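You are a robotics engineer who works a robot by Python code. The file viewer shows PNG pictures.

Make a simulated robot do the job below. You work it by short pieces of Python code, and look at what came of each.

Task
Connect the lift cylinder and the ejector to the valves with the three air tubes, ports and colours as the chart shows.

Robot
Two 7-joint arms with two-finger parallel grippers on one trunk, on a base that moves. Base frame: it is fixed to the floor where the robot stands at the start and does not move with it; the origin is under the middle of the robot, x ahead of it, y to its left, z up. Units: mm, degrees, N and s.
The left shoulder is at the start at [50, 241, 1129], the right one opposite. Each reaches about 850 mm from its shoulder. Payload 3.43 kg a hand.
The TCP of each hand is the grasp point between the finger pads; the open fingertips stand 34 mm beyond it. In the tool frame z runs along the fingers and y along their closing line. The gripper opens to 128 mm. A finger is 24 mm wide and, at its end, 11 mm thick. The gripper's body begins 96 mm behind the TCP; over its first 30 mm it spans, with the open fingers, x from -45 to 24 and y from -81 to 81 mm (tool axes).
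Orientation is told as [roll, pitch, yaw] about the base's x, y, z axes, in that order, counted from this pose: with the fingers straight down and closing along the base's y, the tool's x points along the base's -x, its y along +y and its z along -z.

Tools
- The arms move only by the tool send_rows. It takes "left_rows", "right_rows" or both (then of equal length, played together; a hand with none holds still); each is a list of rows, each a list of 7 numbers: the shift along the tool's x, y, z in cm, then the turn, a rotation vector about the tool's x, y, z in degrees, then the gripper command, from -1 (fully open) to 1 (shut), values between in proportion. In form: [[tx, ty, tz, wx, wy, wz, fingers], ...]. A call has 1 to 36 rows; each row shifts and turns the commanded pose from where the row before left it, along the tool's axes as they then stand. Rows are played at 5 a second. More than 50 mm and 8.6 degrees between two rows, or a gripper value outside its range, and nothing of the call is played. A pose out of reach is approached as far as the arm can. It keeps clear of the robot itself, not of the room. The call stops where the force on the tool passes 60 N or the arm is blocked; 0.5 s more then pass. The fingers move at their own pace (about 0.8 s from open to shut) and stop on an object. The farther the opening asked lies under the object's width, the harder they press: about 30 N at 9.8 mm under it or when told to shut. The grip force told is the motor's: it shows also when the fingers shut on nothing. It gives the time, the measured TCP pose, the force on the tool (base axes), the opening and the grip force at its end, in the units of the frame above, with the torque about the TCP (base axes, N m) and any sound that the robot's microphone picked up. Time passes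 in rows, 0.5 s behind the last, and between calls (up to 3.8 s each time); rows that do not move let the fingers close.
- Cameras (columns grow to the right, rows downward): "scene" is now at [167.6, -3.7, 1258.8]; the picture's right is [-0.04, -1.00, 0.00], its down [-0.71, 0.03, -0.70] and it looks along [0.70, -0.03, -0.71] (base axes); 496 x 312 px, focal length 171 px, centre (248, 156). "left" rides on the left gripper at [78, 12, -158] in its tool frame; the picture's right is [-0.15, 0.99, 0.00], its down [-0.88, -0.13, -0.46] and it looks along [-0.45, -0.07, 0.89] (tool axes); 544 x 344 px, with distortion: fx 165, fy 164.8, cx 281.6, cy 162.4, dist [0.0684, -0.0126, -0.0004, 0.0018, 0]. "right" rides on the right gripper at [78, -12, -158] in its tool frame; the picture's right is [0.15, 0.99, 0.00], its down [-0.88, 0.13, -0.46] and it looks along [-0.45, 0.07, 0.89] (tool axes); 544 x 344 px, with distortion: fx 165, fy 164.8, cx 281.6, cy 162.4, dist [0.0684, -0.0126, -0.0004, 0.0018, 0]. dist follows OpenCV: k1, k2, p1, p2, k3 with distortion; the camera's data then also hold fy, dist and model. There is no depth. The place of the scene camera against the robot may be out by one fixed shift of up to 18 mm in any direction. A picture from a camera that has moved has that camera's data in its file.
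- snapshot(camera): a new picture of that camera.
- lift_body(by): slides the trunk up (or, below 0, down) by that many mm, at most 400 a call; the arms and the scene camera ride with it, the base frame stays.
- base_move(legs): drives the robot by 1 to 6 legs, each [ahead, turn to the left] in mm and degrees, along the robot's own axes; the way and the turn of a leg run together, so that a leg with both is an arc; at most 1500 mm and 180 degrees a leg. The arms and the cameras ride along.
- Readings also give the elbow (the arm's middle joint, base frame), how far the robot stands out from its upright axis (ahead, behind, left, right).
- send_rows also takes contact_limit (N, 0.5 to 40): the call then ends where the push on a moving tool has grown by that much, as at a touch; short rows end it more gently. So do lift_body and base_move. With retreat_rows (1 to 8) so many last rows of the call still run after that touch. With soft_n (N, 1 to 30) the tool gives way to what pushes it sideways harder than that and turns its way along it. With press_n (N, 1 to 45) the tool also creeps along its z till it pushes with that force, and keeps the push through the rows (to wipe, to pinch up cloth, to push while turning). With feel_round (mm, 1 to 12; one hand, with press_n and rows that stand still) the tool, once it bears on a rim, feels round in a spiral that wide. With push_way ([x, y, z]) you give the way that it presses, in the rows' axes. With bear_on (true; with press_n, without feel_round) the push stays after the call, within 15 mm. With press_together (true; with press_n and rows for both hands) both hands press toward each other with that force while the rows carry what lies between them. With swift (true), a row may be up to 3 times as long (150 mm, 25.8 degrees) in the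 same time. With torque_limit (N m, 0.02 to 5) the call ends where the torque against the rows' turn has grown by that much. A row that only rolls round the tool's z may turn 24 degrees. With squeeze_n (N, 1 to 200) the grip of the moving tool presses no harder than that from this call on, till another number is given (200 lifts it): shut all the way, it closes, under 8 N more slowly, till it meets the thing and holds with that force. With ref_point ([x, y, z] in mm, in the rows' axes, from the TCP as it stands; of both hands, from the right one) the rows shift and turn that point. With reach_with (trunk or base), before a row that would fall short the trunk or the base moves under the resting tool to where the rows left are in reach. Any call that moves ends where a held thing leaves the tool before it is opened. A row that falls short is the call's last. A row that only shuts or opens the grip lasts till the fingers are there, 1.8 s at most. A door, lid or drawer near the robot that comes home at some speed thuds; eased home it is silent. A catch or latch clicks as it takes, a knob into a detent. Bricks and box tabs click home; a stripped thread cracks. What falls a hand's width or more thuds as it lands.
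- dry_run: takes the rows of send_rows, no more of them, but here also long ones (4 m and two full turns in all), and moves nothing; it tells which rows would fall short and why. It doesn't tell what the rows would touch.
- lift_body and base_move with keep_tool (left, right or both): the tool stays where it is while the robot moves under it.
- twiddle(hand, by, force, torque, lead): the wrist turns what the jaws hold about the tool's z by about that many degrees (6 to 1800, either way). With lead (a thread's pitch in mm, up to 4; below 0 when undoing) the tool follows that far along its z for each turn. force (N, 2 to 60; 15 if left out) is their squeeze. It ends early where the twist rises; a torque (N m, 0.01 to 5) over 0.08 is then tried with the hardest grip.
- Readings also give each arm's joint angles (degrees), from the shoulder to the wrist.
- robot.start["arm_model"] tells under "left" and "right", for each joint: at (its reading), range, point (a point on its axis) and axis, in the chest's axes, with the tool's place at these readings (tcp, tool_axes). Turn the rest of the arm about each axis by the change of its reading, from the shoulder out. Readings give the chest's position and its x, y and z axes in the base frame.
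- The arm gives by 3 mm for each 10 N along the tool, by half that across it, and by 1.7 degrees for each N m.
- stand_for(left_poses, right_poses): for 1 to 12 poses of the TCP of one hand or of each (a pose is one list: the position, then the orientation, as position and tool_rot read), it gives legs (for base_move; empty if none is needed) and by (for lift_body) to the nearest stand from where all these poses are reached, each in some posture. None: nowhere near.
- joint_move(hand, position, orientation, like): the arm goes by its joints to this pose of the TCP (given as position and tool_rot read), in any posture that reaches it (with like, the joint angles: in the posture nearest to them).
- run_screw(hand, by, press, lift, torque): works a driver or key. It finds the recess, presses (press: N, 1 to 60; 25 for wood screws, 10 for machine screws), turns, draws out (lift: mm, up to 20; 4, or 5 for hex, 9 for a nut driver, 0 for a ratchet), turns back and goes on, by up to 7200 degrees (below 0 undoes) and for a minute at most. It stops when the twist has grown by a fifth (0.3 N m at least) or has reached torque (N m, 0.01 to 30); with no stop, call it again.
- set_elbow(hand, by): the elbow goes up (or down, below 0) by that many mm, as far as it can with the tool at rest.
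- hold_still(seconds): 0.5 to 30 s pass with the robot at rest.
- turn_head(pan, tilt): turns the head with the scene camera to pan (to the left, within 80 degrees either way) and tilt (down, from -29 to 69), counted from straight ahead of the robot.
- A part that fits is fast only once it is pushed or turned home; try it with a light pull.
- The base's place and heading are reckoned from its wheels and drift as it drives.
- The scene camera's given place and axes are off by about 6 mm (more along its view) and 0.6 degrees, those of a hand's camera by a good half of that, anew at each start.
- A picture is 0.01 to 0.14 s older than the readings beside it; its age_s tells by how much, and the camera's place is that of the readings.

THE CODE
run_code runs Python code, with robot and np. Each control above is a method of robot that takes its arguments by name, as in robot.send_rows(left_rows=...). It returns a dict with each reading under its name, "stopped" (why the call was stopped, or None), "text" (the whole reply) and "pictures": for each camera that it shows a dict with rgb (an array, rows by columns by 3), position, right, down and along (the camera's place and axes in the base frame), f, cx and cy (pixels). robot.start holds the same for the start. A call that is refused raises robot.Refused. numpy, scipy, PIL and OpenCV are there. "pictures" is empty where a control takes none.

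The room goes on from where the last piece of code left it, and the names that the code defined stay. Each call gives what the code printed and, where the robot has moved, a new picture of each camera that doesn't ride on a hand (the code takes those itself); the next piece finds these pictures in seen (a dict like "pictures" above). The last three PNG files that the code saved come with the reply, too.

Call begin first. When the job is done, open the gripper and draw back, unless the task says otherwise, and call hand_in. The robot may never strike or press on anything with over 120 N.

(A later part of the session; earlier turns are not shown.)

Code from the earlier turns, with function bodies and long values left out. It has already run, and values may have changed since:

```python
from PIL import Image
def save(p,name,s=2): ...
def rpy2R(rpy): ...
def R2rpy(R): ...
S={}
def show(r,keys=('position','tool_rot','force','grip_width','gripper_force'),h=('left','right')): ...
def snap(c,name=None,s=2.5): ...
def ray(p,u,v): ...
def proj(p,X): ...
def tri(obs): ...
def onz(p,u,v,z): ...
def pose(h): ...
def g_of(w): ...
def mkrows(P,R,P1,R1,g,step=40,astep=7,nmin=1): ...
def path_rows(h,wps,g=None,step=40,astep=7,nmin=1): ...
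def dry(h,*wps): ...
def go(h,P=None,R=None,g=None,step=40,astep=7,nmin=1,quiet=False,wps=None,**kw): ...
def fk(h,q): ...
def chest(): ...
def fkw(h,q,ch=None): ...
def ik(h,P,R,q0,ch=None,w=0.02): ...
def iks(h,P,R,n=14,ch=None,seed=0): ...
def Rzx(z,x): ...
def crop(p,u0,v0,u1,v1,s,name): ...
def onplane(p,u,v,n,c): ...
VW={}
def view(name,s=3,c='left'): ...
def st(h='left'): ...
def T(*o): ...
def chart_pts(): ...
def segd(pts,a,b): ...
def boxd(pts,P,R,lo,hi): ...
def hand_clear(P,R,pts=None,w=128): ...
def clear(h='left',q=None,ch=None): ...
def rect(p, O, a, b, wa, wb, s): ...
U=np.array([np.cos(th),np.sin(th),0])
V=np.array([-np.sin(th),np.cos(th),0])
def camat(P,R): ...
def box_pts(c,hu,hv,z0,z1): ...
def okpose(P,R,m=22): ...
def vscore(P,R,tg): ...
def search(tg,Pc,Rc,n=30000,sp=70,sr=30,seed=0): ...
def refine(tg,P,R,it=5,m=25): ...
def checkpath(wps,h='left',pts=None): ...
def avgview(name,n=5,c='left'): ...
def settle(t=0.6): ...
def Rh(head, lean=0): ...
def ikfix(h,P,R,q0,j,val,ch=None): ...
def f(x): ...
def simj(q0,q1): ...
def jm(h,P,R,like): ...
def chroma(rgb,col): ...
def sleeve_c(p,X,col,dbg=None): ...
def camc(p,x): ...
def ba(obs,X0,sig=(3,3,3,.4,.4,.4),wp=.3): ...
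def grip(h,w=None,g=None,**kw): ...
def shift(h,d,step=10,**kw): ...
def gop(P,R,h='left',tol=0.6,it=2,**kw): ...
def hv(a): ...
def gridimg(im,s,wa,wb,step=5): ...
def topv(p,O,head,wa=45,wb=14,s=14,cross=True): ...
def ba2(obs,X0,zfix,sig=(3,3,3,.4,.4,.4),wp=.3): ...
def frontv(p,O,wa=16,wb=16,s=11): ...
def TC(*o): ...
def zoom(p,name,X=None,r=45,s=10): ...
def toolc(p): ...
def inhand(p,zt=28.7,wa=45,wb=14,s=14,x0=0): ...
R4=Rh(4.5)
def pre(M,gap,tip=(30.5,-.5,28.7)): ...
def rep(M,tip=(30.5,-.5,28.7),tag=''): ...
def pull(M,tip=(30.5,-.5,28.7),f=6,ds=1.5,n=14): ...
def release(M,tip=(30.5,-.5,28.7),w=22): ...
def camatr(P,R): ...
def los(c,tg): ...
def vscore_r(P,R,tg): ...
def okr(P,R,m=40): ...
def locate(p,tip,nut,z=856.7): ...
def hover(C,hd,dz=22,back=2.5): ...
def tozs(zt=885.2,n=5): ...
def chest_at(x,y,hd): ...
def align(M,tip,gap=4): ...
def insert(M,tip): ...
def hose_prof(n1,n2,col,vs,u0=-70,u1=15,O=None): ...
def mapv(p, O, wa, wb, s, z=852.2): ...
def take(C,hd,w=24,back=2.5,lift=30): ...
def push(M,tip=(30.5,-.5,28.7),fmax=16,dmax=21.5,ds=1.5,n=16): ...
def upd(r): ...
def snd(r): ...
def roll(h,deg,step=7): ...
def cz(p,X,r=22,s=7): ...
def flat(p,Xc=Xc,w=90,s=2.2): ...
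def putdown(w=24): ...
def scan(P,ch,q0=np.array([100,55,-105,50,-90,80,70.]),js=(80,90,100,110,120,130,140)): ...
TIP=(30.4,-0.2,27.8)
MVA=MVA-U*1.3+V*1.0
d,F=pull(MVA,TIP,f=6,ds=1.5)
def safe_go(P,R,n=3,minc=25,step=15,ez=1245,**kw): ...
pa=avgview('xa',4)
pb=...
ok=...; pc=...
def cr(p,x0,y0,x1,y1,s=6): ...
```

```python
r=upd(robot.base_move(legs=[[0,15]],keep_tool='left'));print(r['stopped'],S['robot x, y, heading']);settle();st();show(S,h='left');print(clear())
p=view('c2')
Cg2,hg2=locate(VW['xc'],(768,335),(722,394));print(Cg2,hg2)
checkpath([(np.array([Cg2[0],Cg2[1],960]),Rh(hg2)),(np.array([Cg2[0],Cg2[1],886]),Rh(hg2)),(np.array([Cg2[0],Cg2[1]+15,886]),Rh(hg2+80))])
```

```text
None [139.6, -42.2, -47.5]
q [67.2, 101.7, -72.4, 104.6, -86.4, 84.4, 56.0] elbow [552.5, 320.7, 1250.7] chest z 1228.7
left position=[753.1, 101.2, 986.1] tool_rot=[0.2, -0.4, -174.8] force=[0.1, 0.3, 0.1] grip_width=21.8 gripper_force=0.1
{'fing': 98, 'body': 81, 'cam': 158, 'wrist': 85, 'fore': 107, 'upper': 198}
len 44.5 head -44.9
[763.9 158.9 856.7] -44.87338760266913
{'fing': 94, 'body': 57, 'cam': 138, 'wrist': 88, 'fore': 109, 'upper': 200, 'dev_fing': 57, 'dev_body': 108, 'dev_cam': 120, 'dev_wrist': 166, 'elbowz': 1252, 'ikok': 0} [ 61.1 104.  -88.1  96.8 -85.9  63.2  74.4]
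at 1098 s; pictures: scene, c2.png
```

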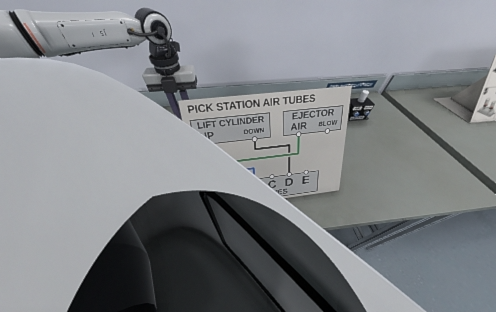

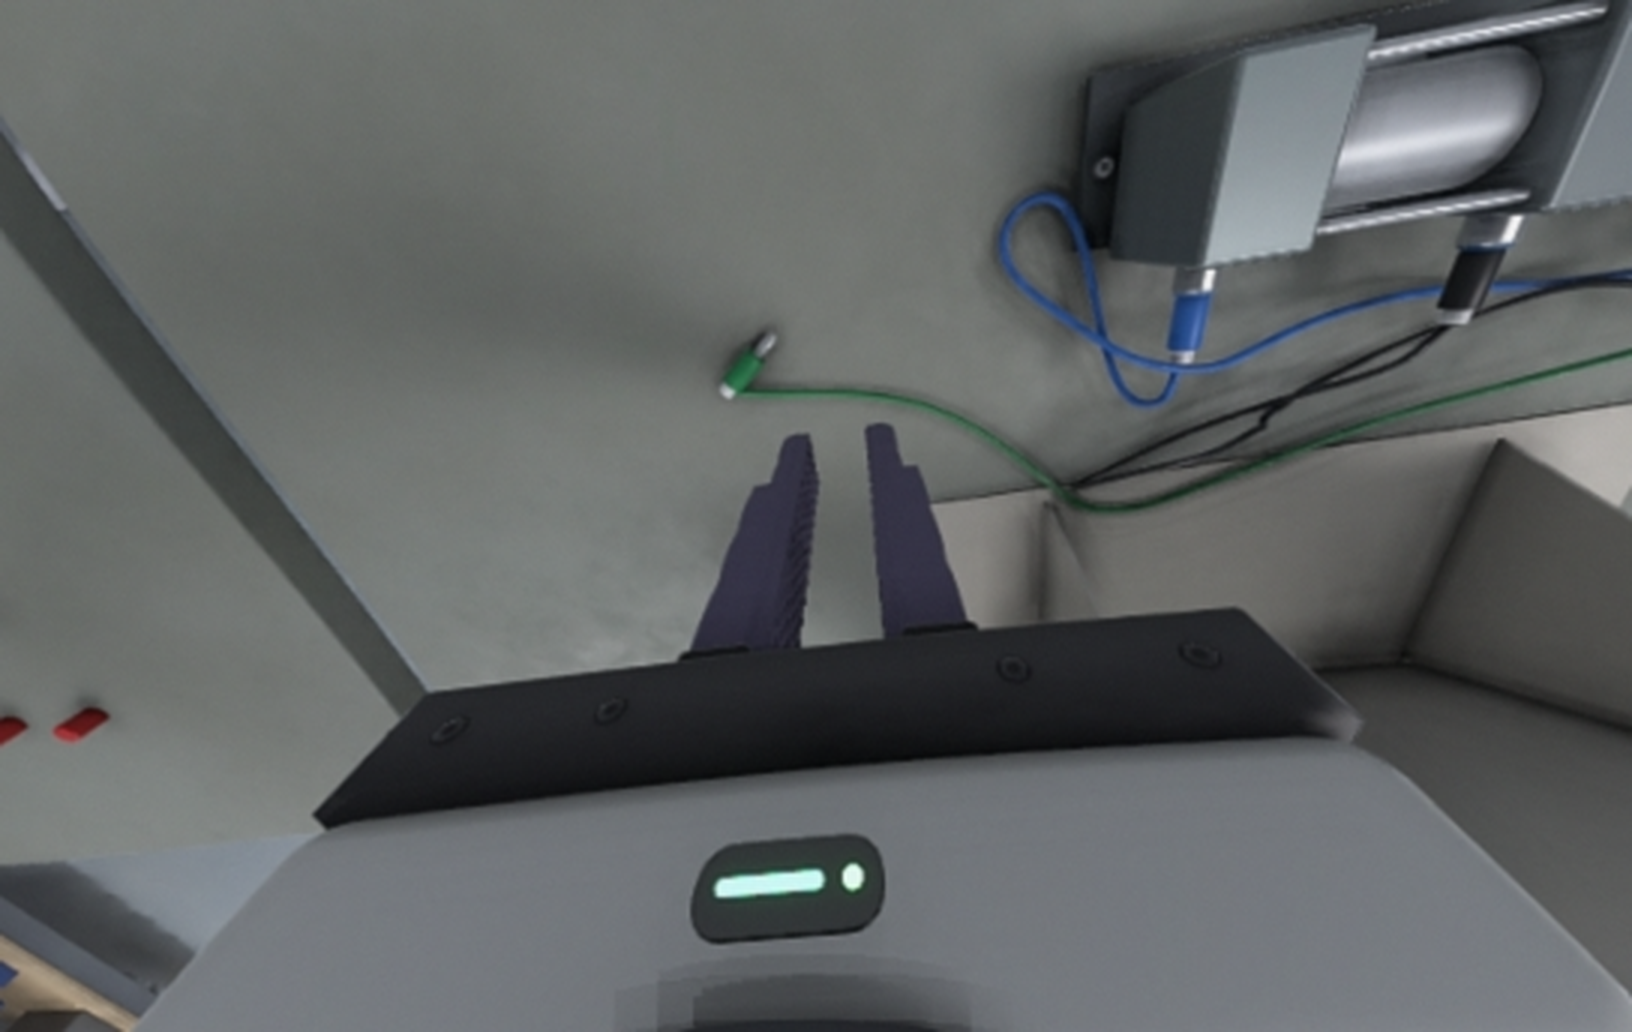

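```python
Cg2,hg2=locate(VW['c2'],(772,334),(727,392));print(Cg2,hg2)
go('left',np.array([Cg2[0]-10,Cg2[1]+10,955]),Rh(hg2),step=15)
p=hover(Cg2,hg2,25,back=22);print(clear())
```

```text
len 43.5 head -44.1
[763.6 158.7 856.7] -44.07386278544568
left position=[754.1, 169.0, 957.2] tool_rot=[0.0, -0.1, 136.1] force=[0.1, 0.6, 1.1] grip_width=21.8 gripper_force=0.0
left position=[748.3, 173.4, 912.5] tool_rot=[-0.2, 0.1, 135.9] force=[-0.5, 0.3, 0.1] grip_width=21.8 gripper_force=0.0
q [61.9, 108.2, -85.3, 102.2, -86.1, 66.5, -3.1] elbow [527.6, 337.0, 1265.6] chest z 1227.1
{'fing': 128, 'body': 97, 'cam': 133, 'wrist': 118, 'fore': 116, 'upper': 212}
at 1105 s; pictures: scene, c1.png
```

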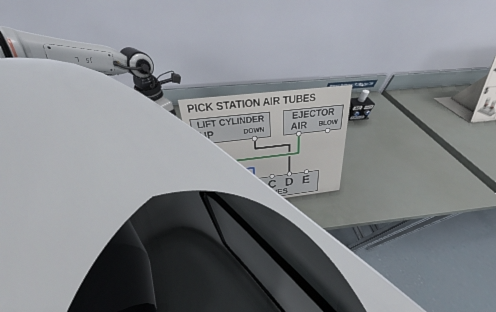

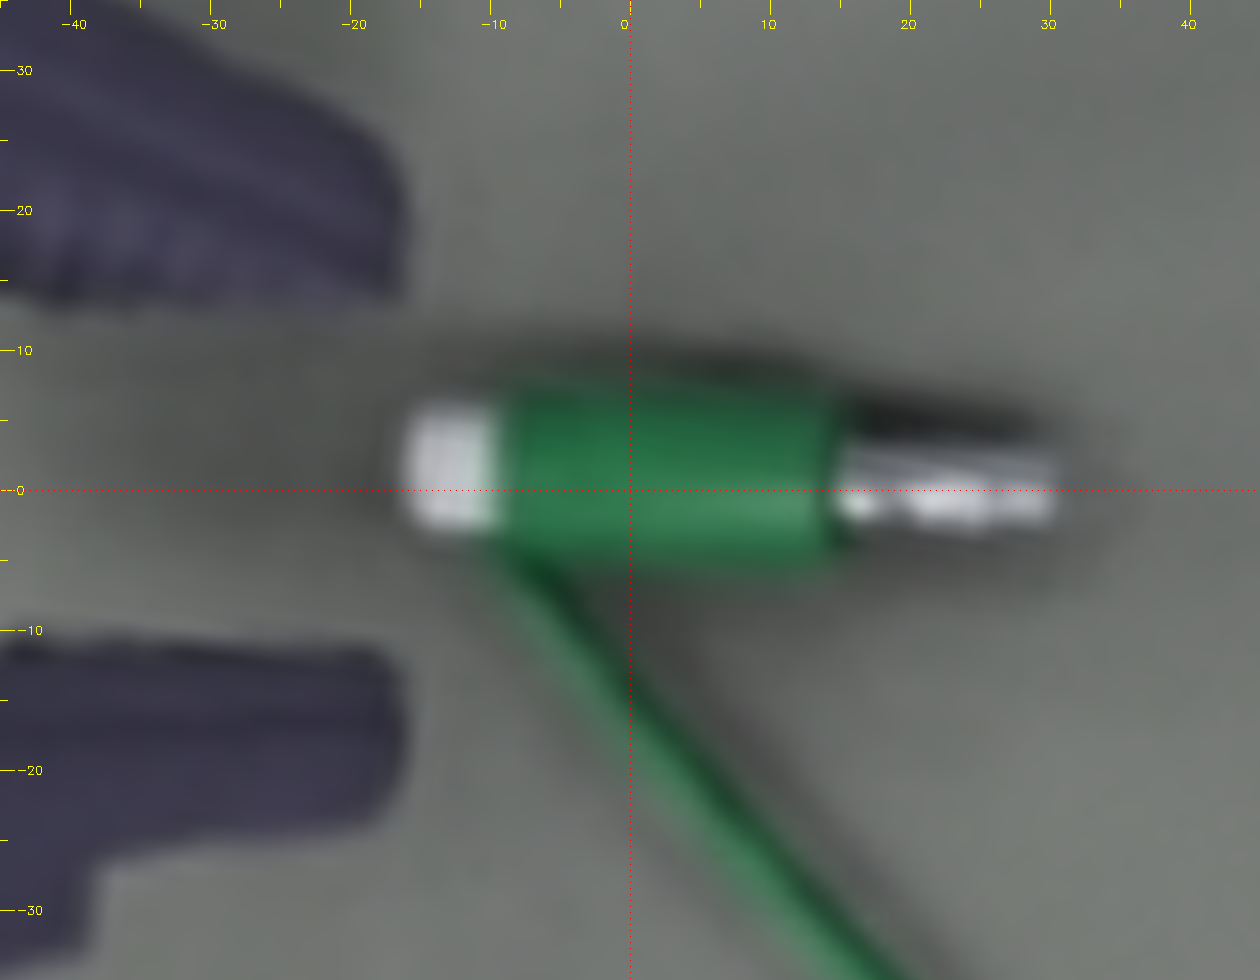

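```python
Cg2=Cg2+hv(hg2)*2.7+hv(hg2+90)*.9;hg2-=1.8
grip('left',w=19.5)
Pg=Cg2+hv(hg2)*17.5;Pg[2]=885.6
gop(Pg+[0,0,20],Rh(hg2),step=6)
p=avgview('t',3);a=topv(p,Cg2,hg2,wb=25,s=12)
r=gop(Pg+[0,0,2],Rh(hg2),step=1.5,contact_limit=3,it=1)
if not r['stopped']:
    z=tozs(885.6,3);p=avgview('t',3);b=topv(p,Cg2,hg2,wb=25,s=12)
    Image.fromarray(np.vstack([a,b])).save('c1.png')
```

```text
left position=[748.3, 173.3, 912.5] tool_rot=[-0.2, 0.1, 135.9] force=[-0.1, 0.0, -0.1] grip_width=19.5 gripper_force=0.0
left position=[778.5, 146.3, 908.0] tool_rot=[0.0, 0.1, 133.9] force=[0.6, -0.2, 0.1] grip_width=19.5 gripper_force=0.1
left position=[778.3, 144.7, 887.8] tool_rot=[0.2, -0.1, 134.2] force=[0.3, 0.2, 0.2] grip_width=19.5 gripper_force=0.0
z 888.6 [0.3, 0.2, 0.2]
z 884.4 [-0.1, -0.4, 0.0]
z 885.7 [-1.0, -0.5, -1.0]
at 1120 s; pictures: scene, c1.png
```

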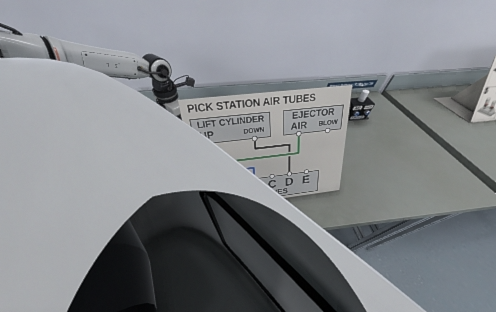

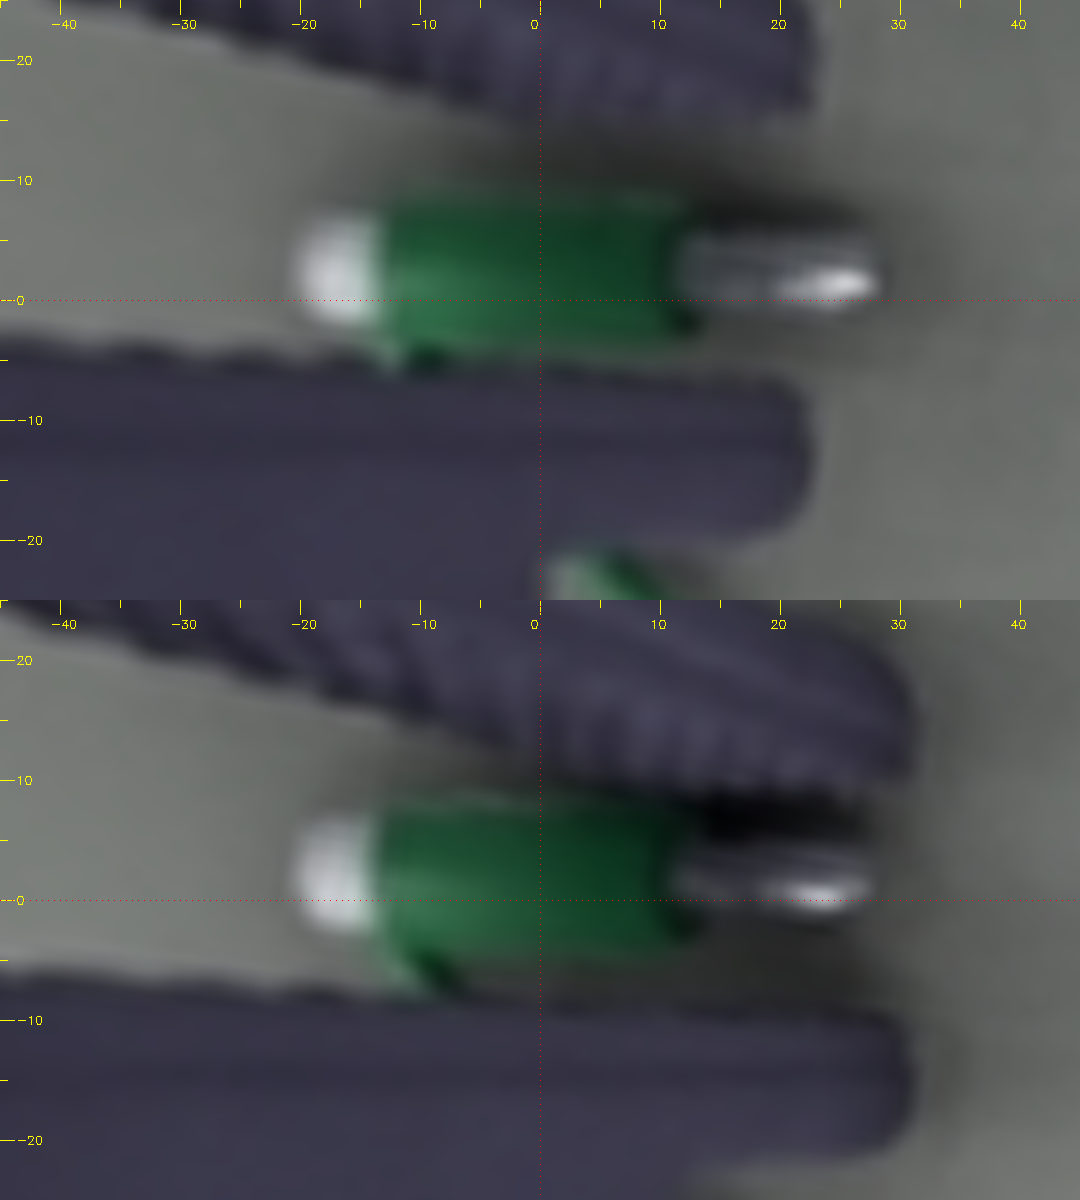

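```python
shift('left',-hv(hg2)*2+hv(hg2+90)*1.3,step=1.2,contact_limit=3);settle(.5)
grip('left',g=1.);settle(.6);show(S,h='left')
p=avgview('t',2);a=inhand(p,28.7,s=12)
if S['left_grip_width']>9.5:
    shift('left',[0,0,2.5],step=1.3)
    P,R=pose('left');N=P-hv(hg2)*32
    w=[(N+hv(hg2+a_)*32+V*a_/85*6,Rh(hg2+a_)) for a_ in (21,42,63,85)]
    r=go('left',wps=w,step=4,astep=4,contact_limit=5);settle(.6)
p=avgview('t',2);Image.fromarray(np.vstack([a,inhand(p,28.7,s=12)])).save('c1.png');save(p,'c2.png',3);print(clear())
```

```text
left position=[777.0, 145.9, 887.6] tool_rot=[-0.2, -0.5, 134.2] force=[-0.9, 0.3, -0.3] grip_width=11.2 gripper_force=30.0
left position=[777.0, 145.9, 887.5] tool_rot=[-0.2, -0.5, 134.2] force=[0.7, 0.2, 0.0] grip_width=11.2 gripper_force=29.6
left position=[778.7, 195.8, 888.2] tool_rot=[0.3, -0.1, -140.6] force=[-0.2, 1.1, -0.7] grip_width=11.9 gripper_force=30.2
{'fing': 209, 'body': 176, 'cam': 237, 'wrist': 155, 'fore': 145, 'upper': 203}
at 1129 s; pictures: scene, c1.png, c2.png
```

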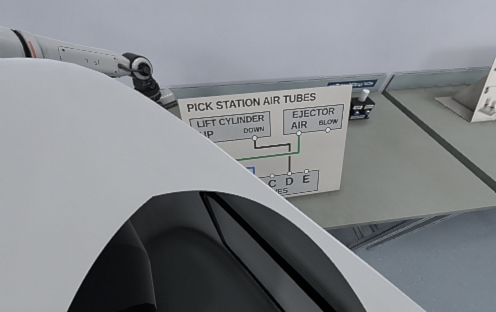

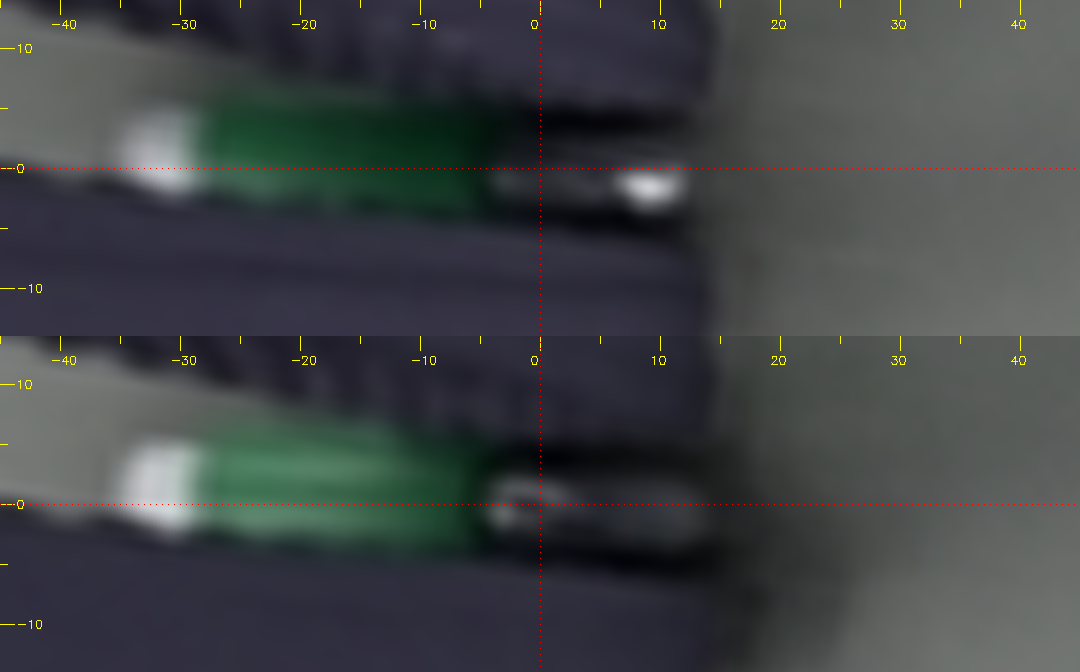

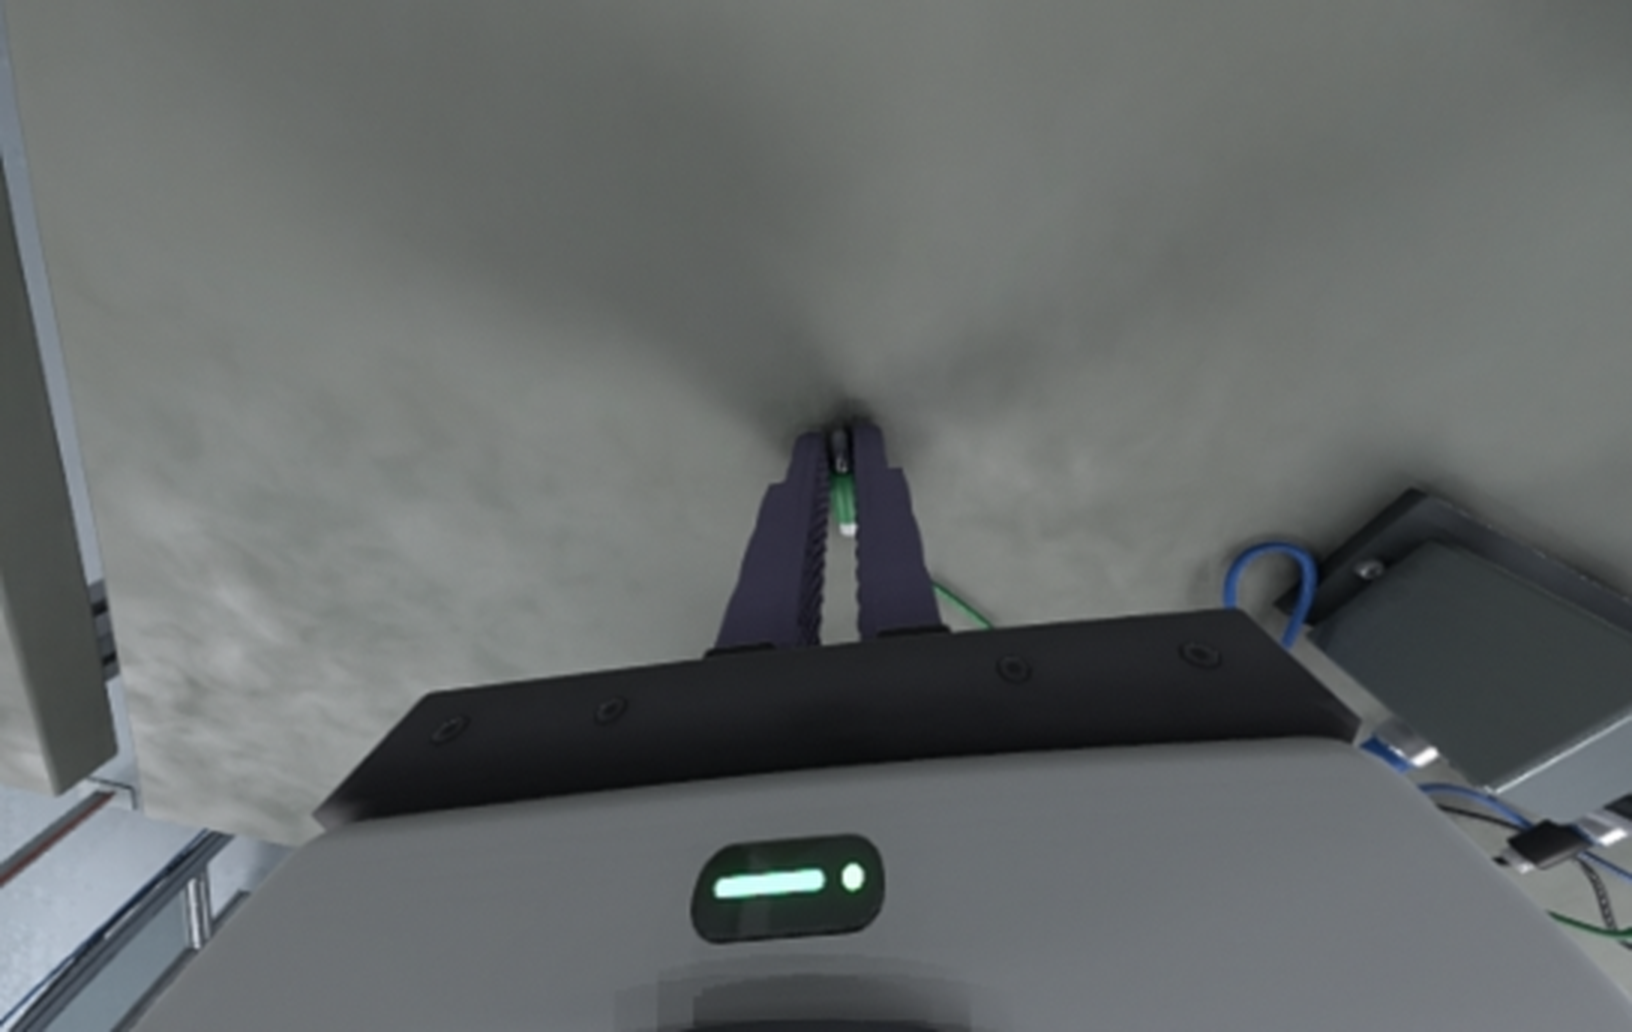

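```python
r=shift('left',[0,0,-5],step=.7,contact_limit=2.);print(r['stopped']);settle(.6);show(S,h='left')
shift('left',[0,0,.4],step=.4);grip('left',w=24);settle(1)
P,R=pose('left');hg2=np.degrees(np.arctan2(R[1,0],R[0,0]));Cg2=P-hv(hg2)*16.5;Cg2[2]=856.7
shift('left',[0,0,22],step=5)
p=hover(Cg2,hg2,25,back=12);print(Cg2,hg2)
```

```text
stopped in row 5 (left hand): the force on the tool changed by as much as was asked; the commanded pose now lies on the row's line, as far along as the tool got
left position=[779.7, 196.1, 885.6] tool_rot=[0.2, -0.2, -140.7] force=[0.0, -0.6, 0.2] grip_width=11.9 gripper_force=29.5
left position=[779.4, 196.7, 886.3] tool_rot=[0.2, -0.1, -140.7] force=[-0.6, 0.4, -0.1] grip_width=23.9 gripper_force=0.0
left position=[756.6, 178.4, 911.1] tool_rot=[-0.2, 0.3, -140.7] force=[-0.3, -0.6, 0.2] grip_width=23.9 gripper_force=0.0
q [56.2, 107.8, -81.0, 99.8, -83.9, 65.6, 78.2] elbow [530.7, 334.9, 1270.6] chest z 1224.4
[766.6 186.2 856.7] 39.09999999999999
at 1140 s; pictures: scene, c1.png
```

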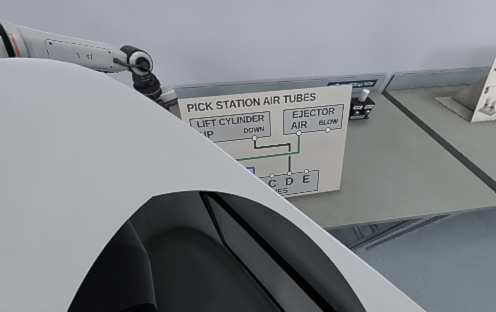

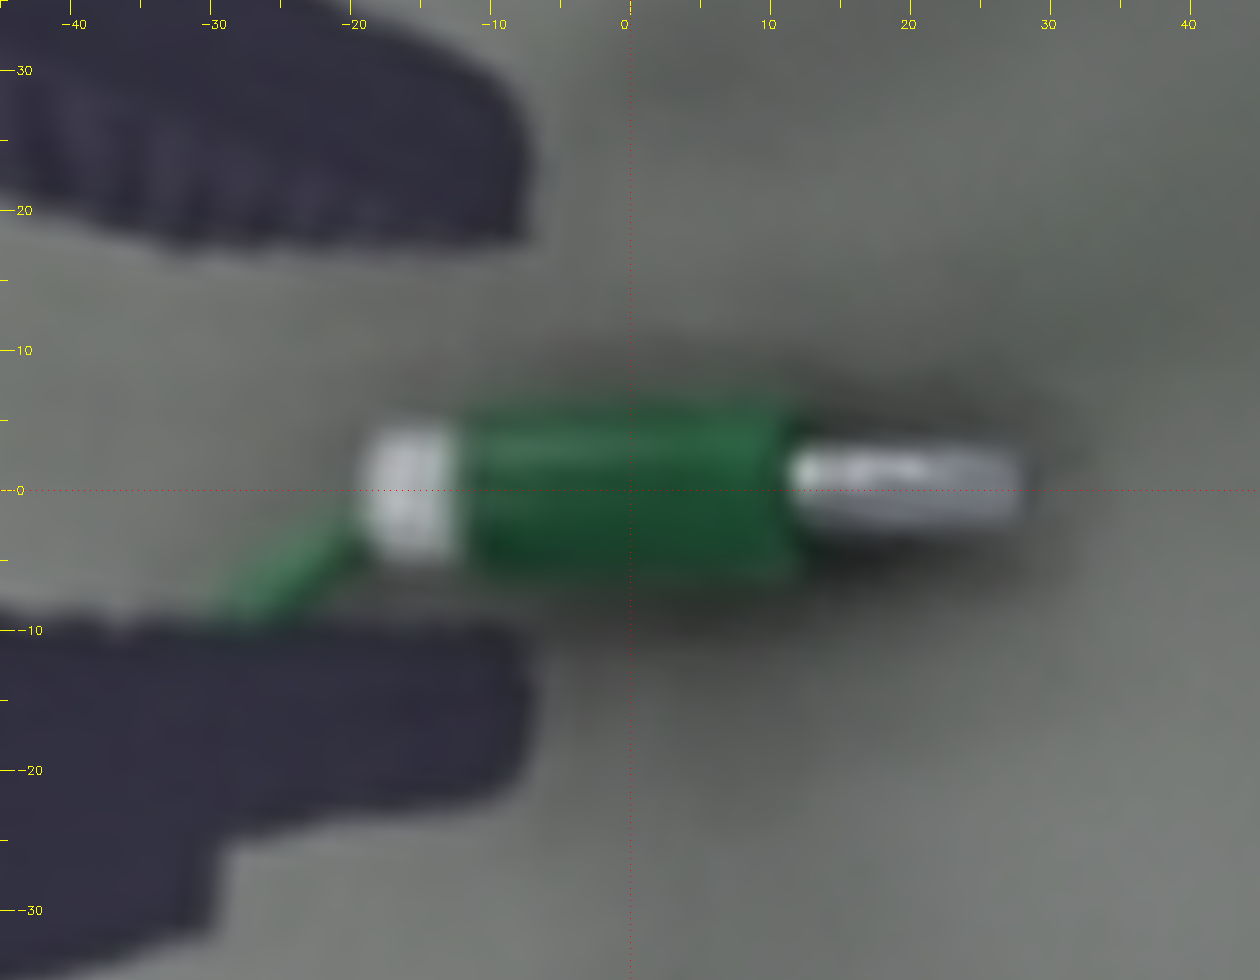

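```python
Cg2=Cg2-hv(hg2)*.5;hg2+=.8
zt=take(Cg2,hg2,w=24,back=3);print(zt)
```

```text
left position=[756.7, 178.5, 911.1] tool_rot=[-0.2, 0.3, -140.7] force=[0.4, 0.2, -0.6] grip_width=23.9 gripper_force=0.0
left position=[764.2, 184.1, 903.1] tool_rot=[-0.2, 0.2, -139.7] force=[-0.6, 0.5, 0.0] grip_width=23.9 gripper_force=0.0
left position=[762.4, 183.5, 887.8] tool_rot=[0.1, 0.0, -140.1] force=[0.1, -0.2, -0.6] grip_width=23.9 gripper_force=0.1
z 887.6 [0.1, -0.2, -0.6]
z 885.9 [0.4, 0.0, 0.0]
z 884.5 [0.5, 0.4, 0.9]
z 885.3 [0.9, 1.1, 0.7]
left position=[763.0, 183.3, 885.3] tool_rot=[0.1, 0.0, -140.2] force=[-0.4, 0.4, 0.6] grip_width=11.4 gripper_force=30.4
left position=[763.0, 183.3, 885.3] tool_rot=[0.1, 0.0, -140.2] force=[0.0, 0.0, -0.2] grip_width=11.4 gripper_force=29.5
z at grip 885.2818798326011
left position=[763.5, 184.7, 914.0] tool_rot=[0.1, 0.0, -140.1] force=[-0.4, 0.2, 0.0] grip_width=11.4 gripper_force=29.9
28.58187983260109
at 1157 s; pictures: scene, c1.png
```

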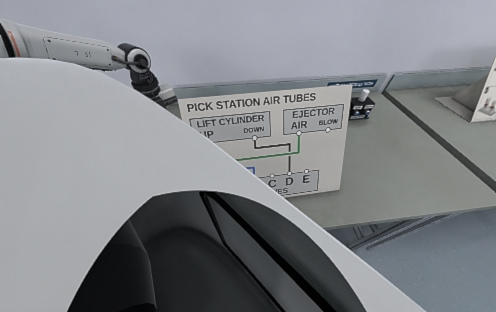

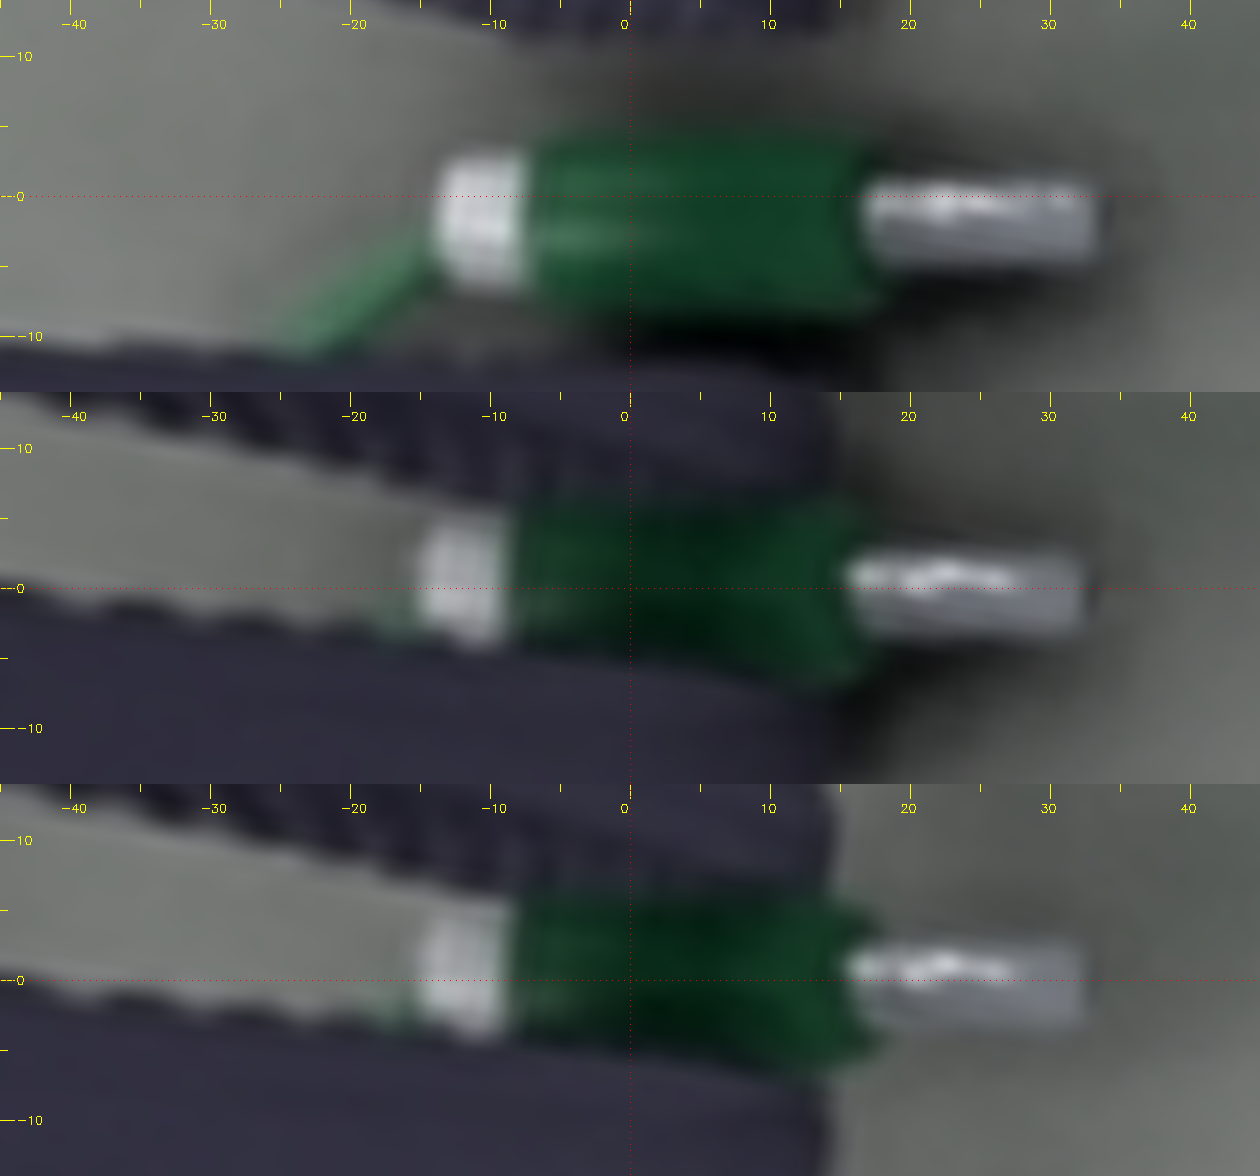

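```python
TIP=(31.5,-0.3,28.5)
w=[(np.array([760,150,965.]),Rh(20)),(np.array([755,105,985.]),R4)]
checkpath(w)
r=go('left',wps=w,step=12,contact_limit=8);settle();print(clear())
r=upd(robot.base_move(legs=[[0,-22.5]],keep_tool='left'));print(r['stopped'],S['robot x, y, heading']);settle();st();show(S,h='left');print(clear())
ok=safe_go([756,-90,990.],R4,n=5,contact_limit=8);st()
p=view('c1')
```

```text
{'fing': 99, 'body': 80, 'cam': 157, 'wrist': 85, 'fore': 107, 'upper': 199, 'dev_fing': 51, 'dev_body': 141, 'dev_cam': 214, 'dev_wrist': 203, 'elbowz': 1257, 'ikok': 0} [ 59.6 102.7 -66.  104.4 -85.2  82.8  54.6]
left position=[752.7, 104.8, 986.2] tool_rot=[0.1, -0.3, -175.7] force=[0.4, -0.9, -0.9] grip_width=11.4 gripper_force=29.7
{'fing': 98, 'body': 80, 'cam': 157, 'wrist': 85, 'fore': 107, 'upper': 198}
None [136.5, -39.2, -69.6]
q [65.7, 139.4, -89.1, 108.6, -76.7, 70.4, 41.5] elbow [517.7, 258.2, 1320.9] chest z 1227.7
left position=[753.9, 105.9, 986.5] tool_rot=[-0.1, -0.3, -175.4] force=[-0.7, -0.8, -1.4] grip_width=11.4 gripper_force=29.5
{'fing': 100, 'body': 81, 'cam': 158, 'wrist': 87, 'fore': 108, 'upper': 180}
[753.7, 66.6, 985.2] {'fing': 85, 'body': 70, 'cam': 153, 'wrist': 74, 'fore': 95, 'upper': 173} elb 1321.2
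[756.0, 27.5, 988.3] {'fing': 83, 'body': 69, 'cam': 151, 'wrist': 74, 'fore': 93, 'upper': 164} elb 1315.2
[754.9, -12.4, 989.0] {'fing': 80, 'body': 64, 'cam': 145, 'wrist': 68, 'fore': 91, 'upper': 152} elb 1313.5
[756.0, -50.4, 991.0] {'fing': 77, 'body': 62, 'cam': 141, 'wrist': 65, 'fore': 91, 'upper': 136} elb 1304.7
[756.0, -90.6, 988.5] {'fing': 74, 'body': 58, 'cam': 138, 'wrist': 61, 'fore': 88, 'upper': 116} elb 1291.5
q [58.8, 112.8, -70.4, 110.2, -82.3, 77.2, 73.0] elbow [628.4, 173.6, 1291.5] chest z 1230.7
at 1177 s; pictures: scene, c1.png
```

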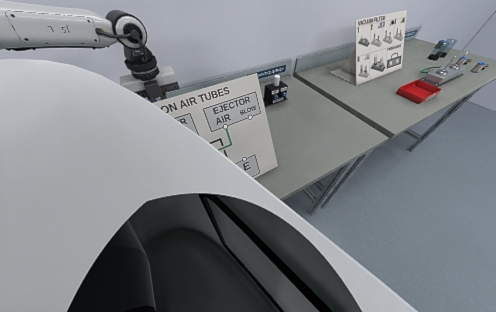

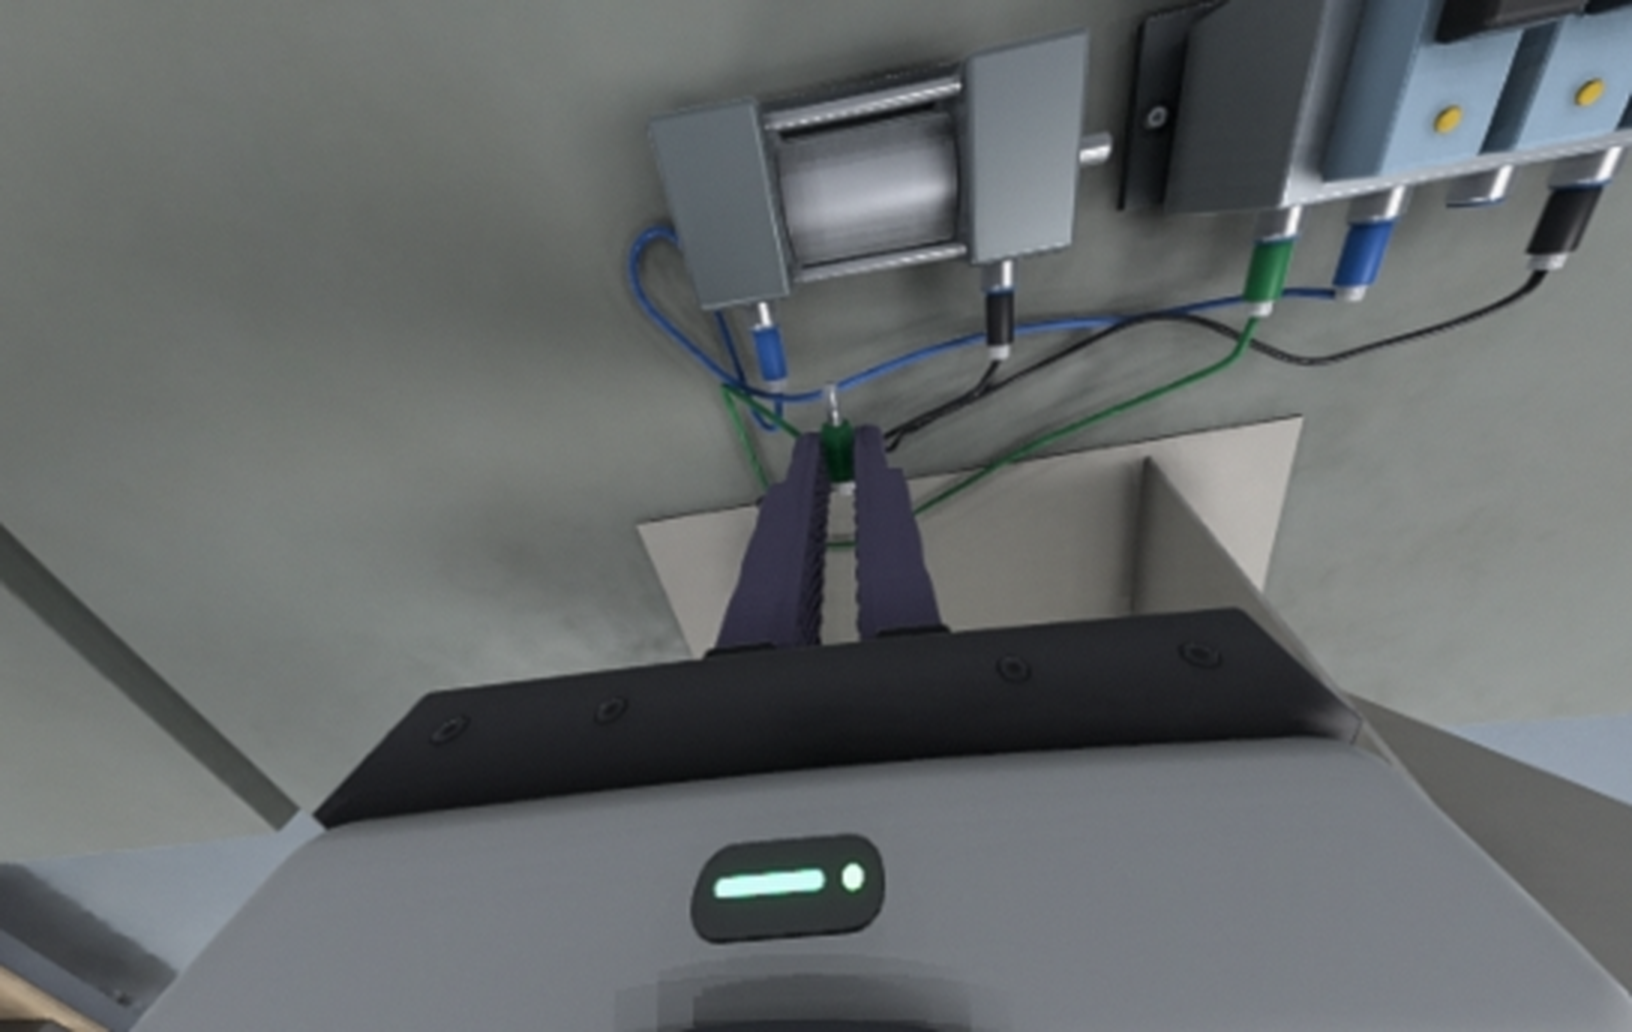

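```python
r=upd(robot.base_move(legs=[[0,-15.9]],keep_tool='left'));print(r['stopped'],S['robot x, y, heading']);settle();st();show(S,h='left');print(clear())
print({k:v for k,v in S.items() if 'head' in k or 'stands' in k})
p=snap('scene','c1.png',3);p=snap('right','c2.png',2)
```

```text
None [137.6, -40.0, -86.0]
q [63.0, 138.8, -86.5, 112.4, -76.0, 69.0, 61.8] elbow [591.2, 138.2, 1327.6] chest z 1226.7
left position=[756.0, -91.0, 988.9] tool_rot=[0.2, -0.2, -175.5] force=[0.7, 0.9, 0.3] grip_width=11.4 gripper_force=30.3
{'fing': 74, 'body': 59, 'cam': 138, 'wrist': 61, 'fore': 90, 'upper': 139}
{'robot x, y, heading': [137.6, -40.0, -86.0], 'stands out': [342.0, 280.0, 712.0, 612.0], 'head pan, tilt': [45.0, 50.1]}
at 1181 s; pictures: scene, c1.png, c2.png
```

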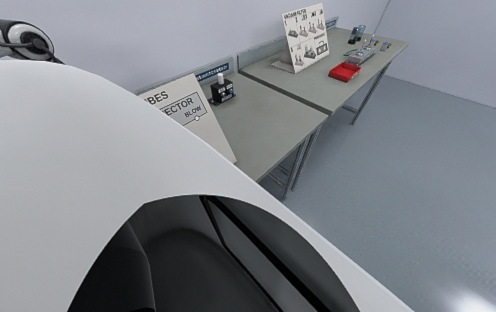

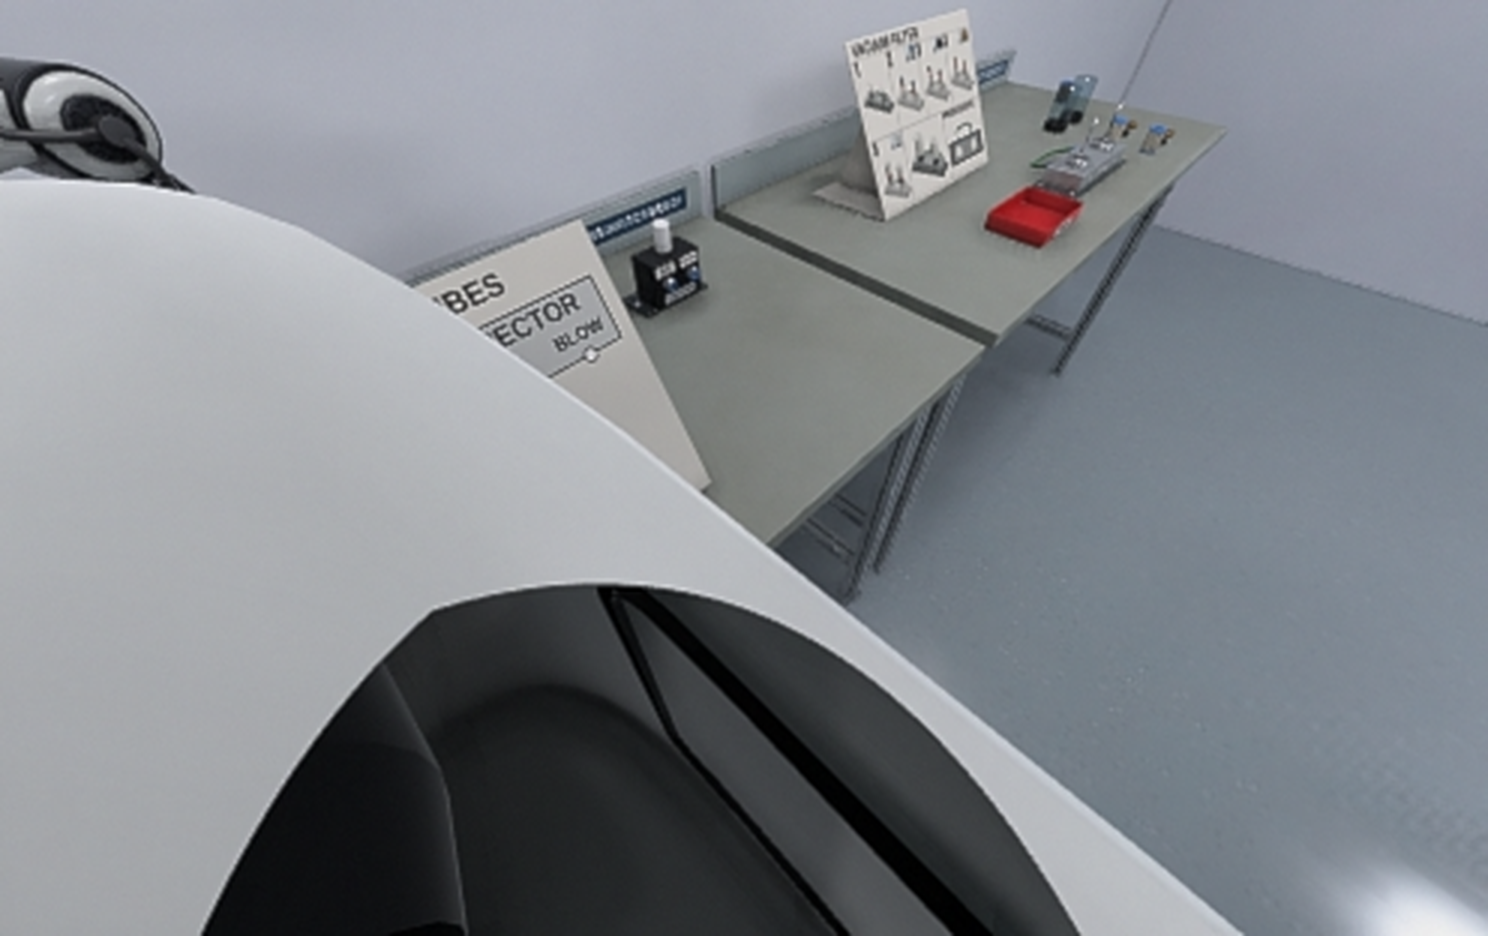

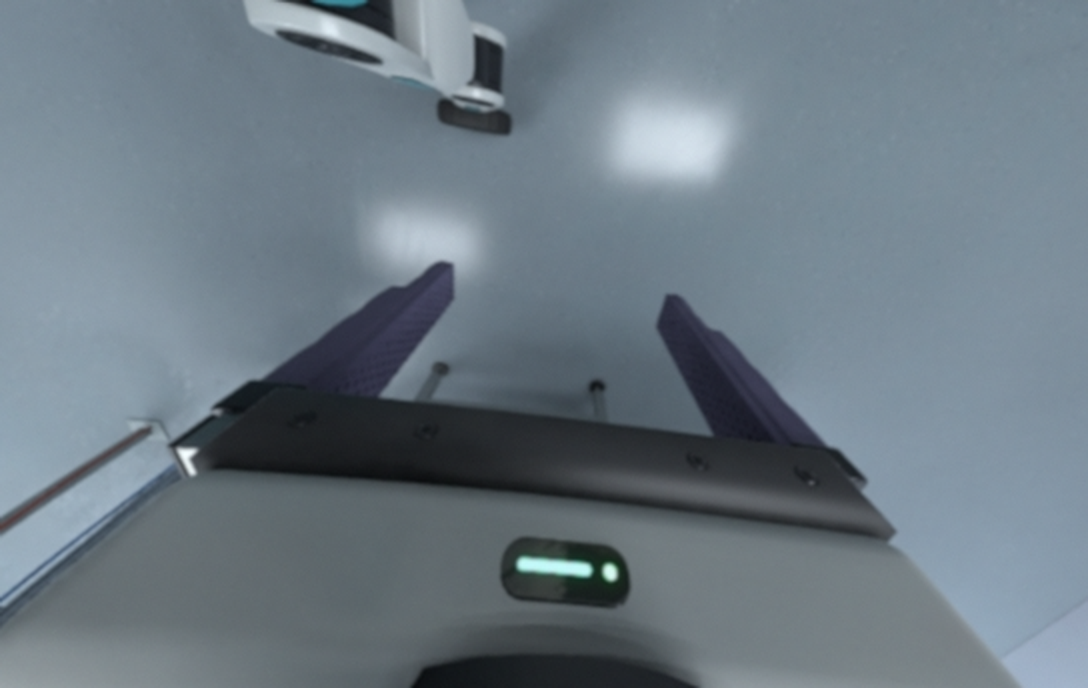

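```python
p=snap('right',None,1)
for px in [(441,369),(597,386)]: print(onz(p,px[0]/2,px[1]/2,0))
ps=snap('scene',None,1);print(onz(ps,850/3,597/3,0))
print(S['right_position'],S['right_elbow'])
r=upd(robot.turn_head(pan=-45,tilt=45));p=snap('scene','c1.png',2)
r=upd(robot.turn_head(pan=0,tilt=60));p=snap('scene','c2.png',2)
```

```text
[-1047.     51.5     0. ]
[-986.6 -665.7    0. ]
[ 513.8 -825.6    0. ]
[-169.3, -326.5, 1102.4] [-402.8, -160.6, 1240.6]
at 1185 s; pictures: scene, c1.png, c2.png
```

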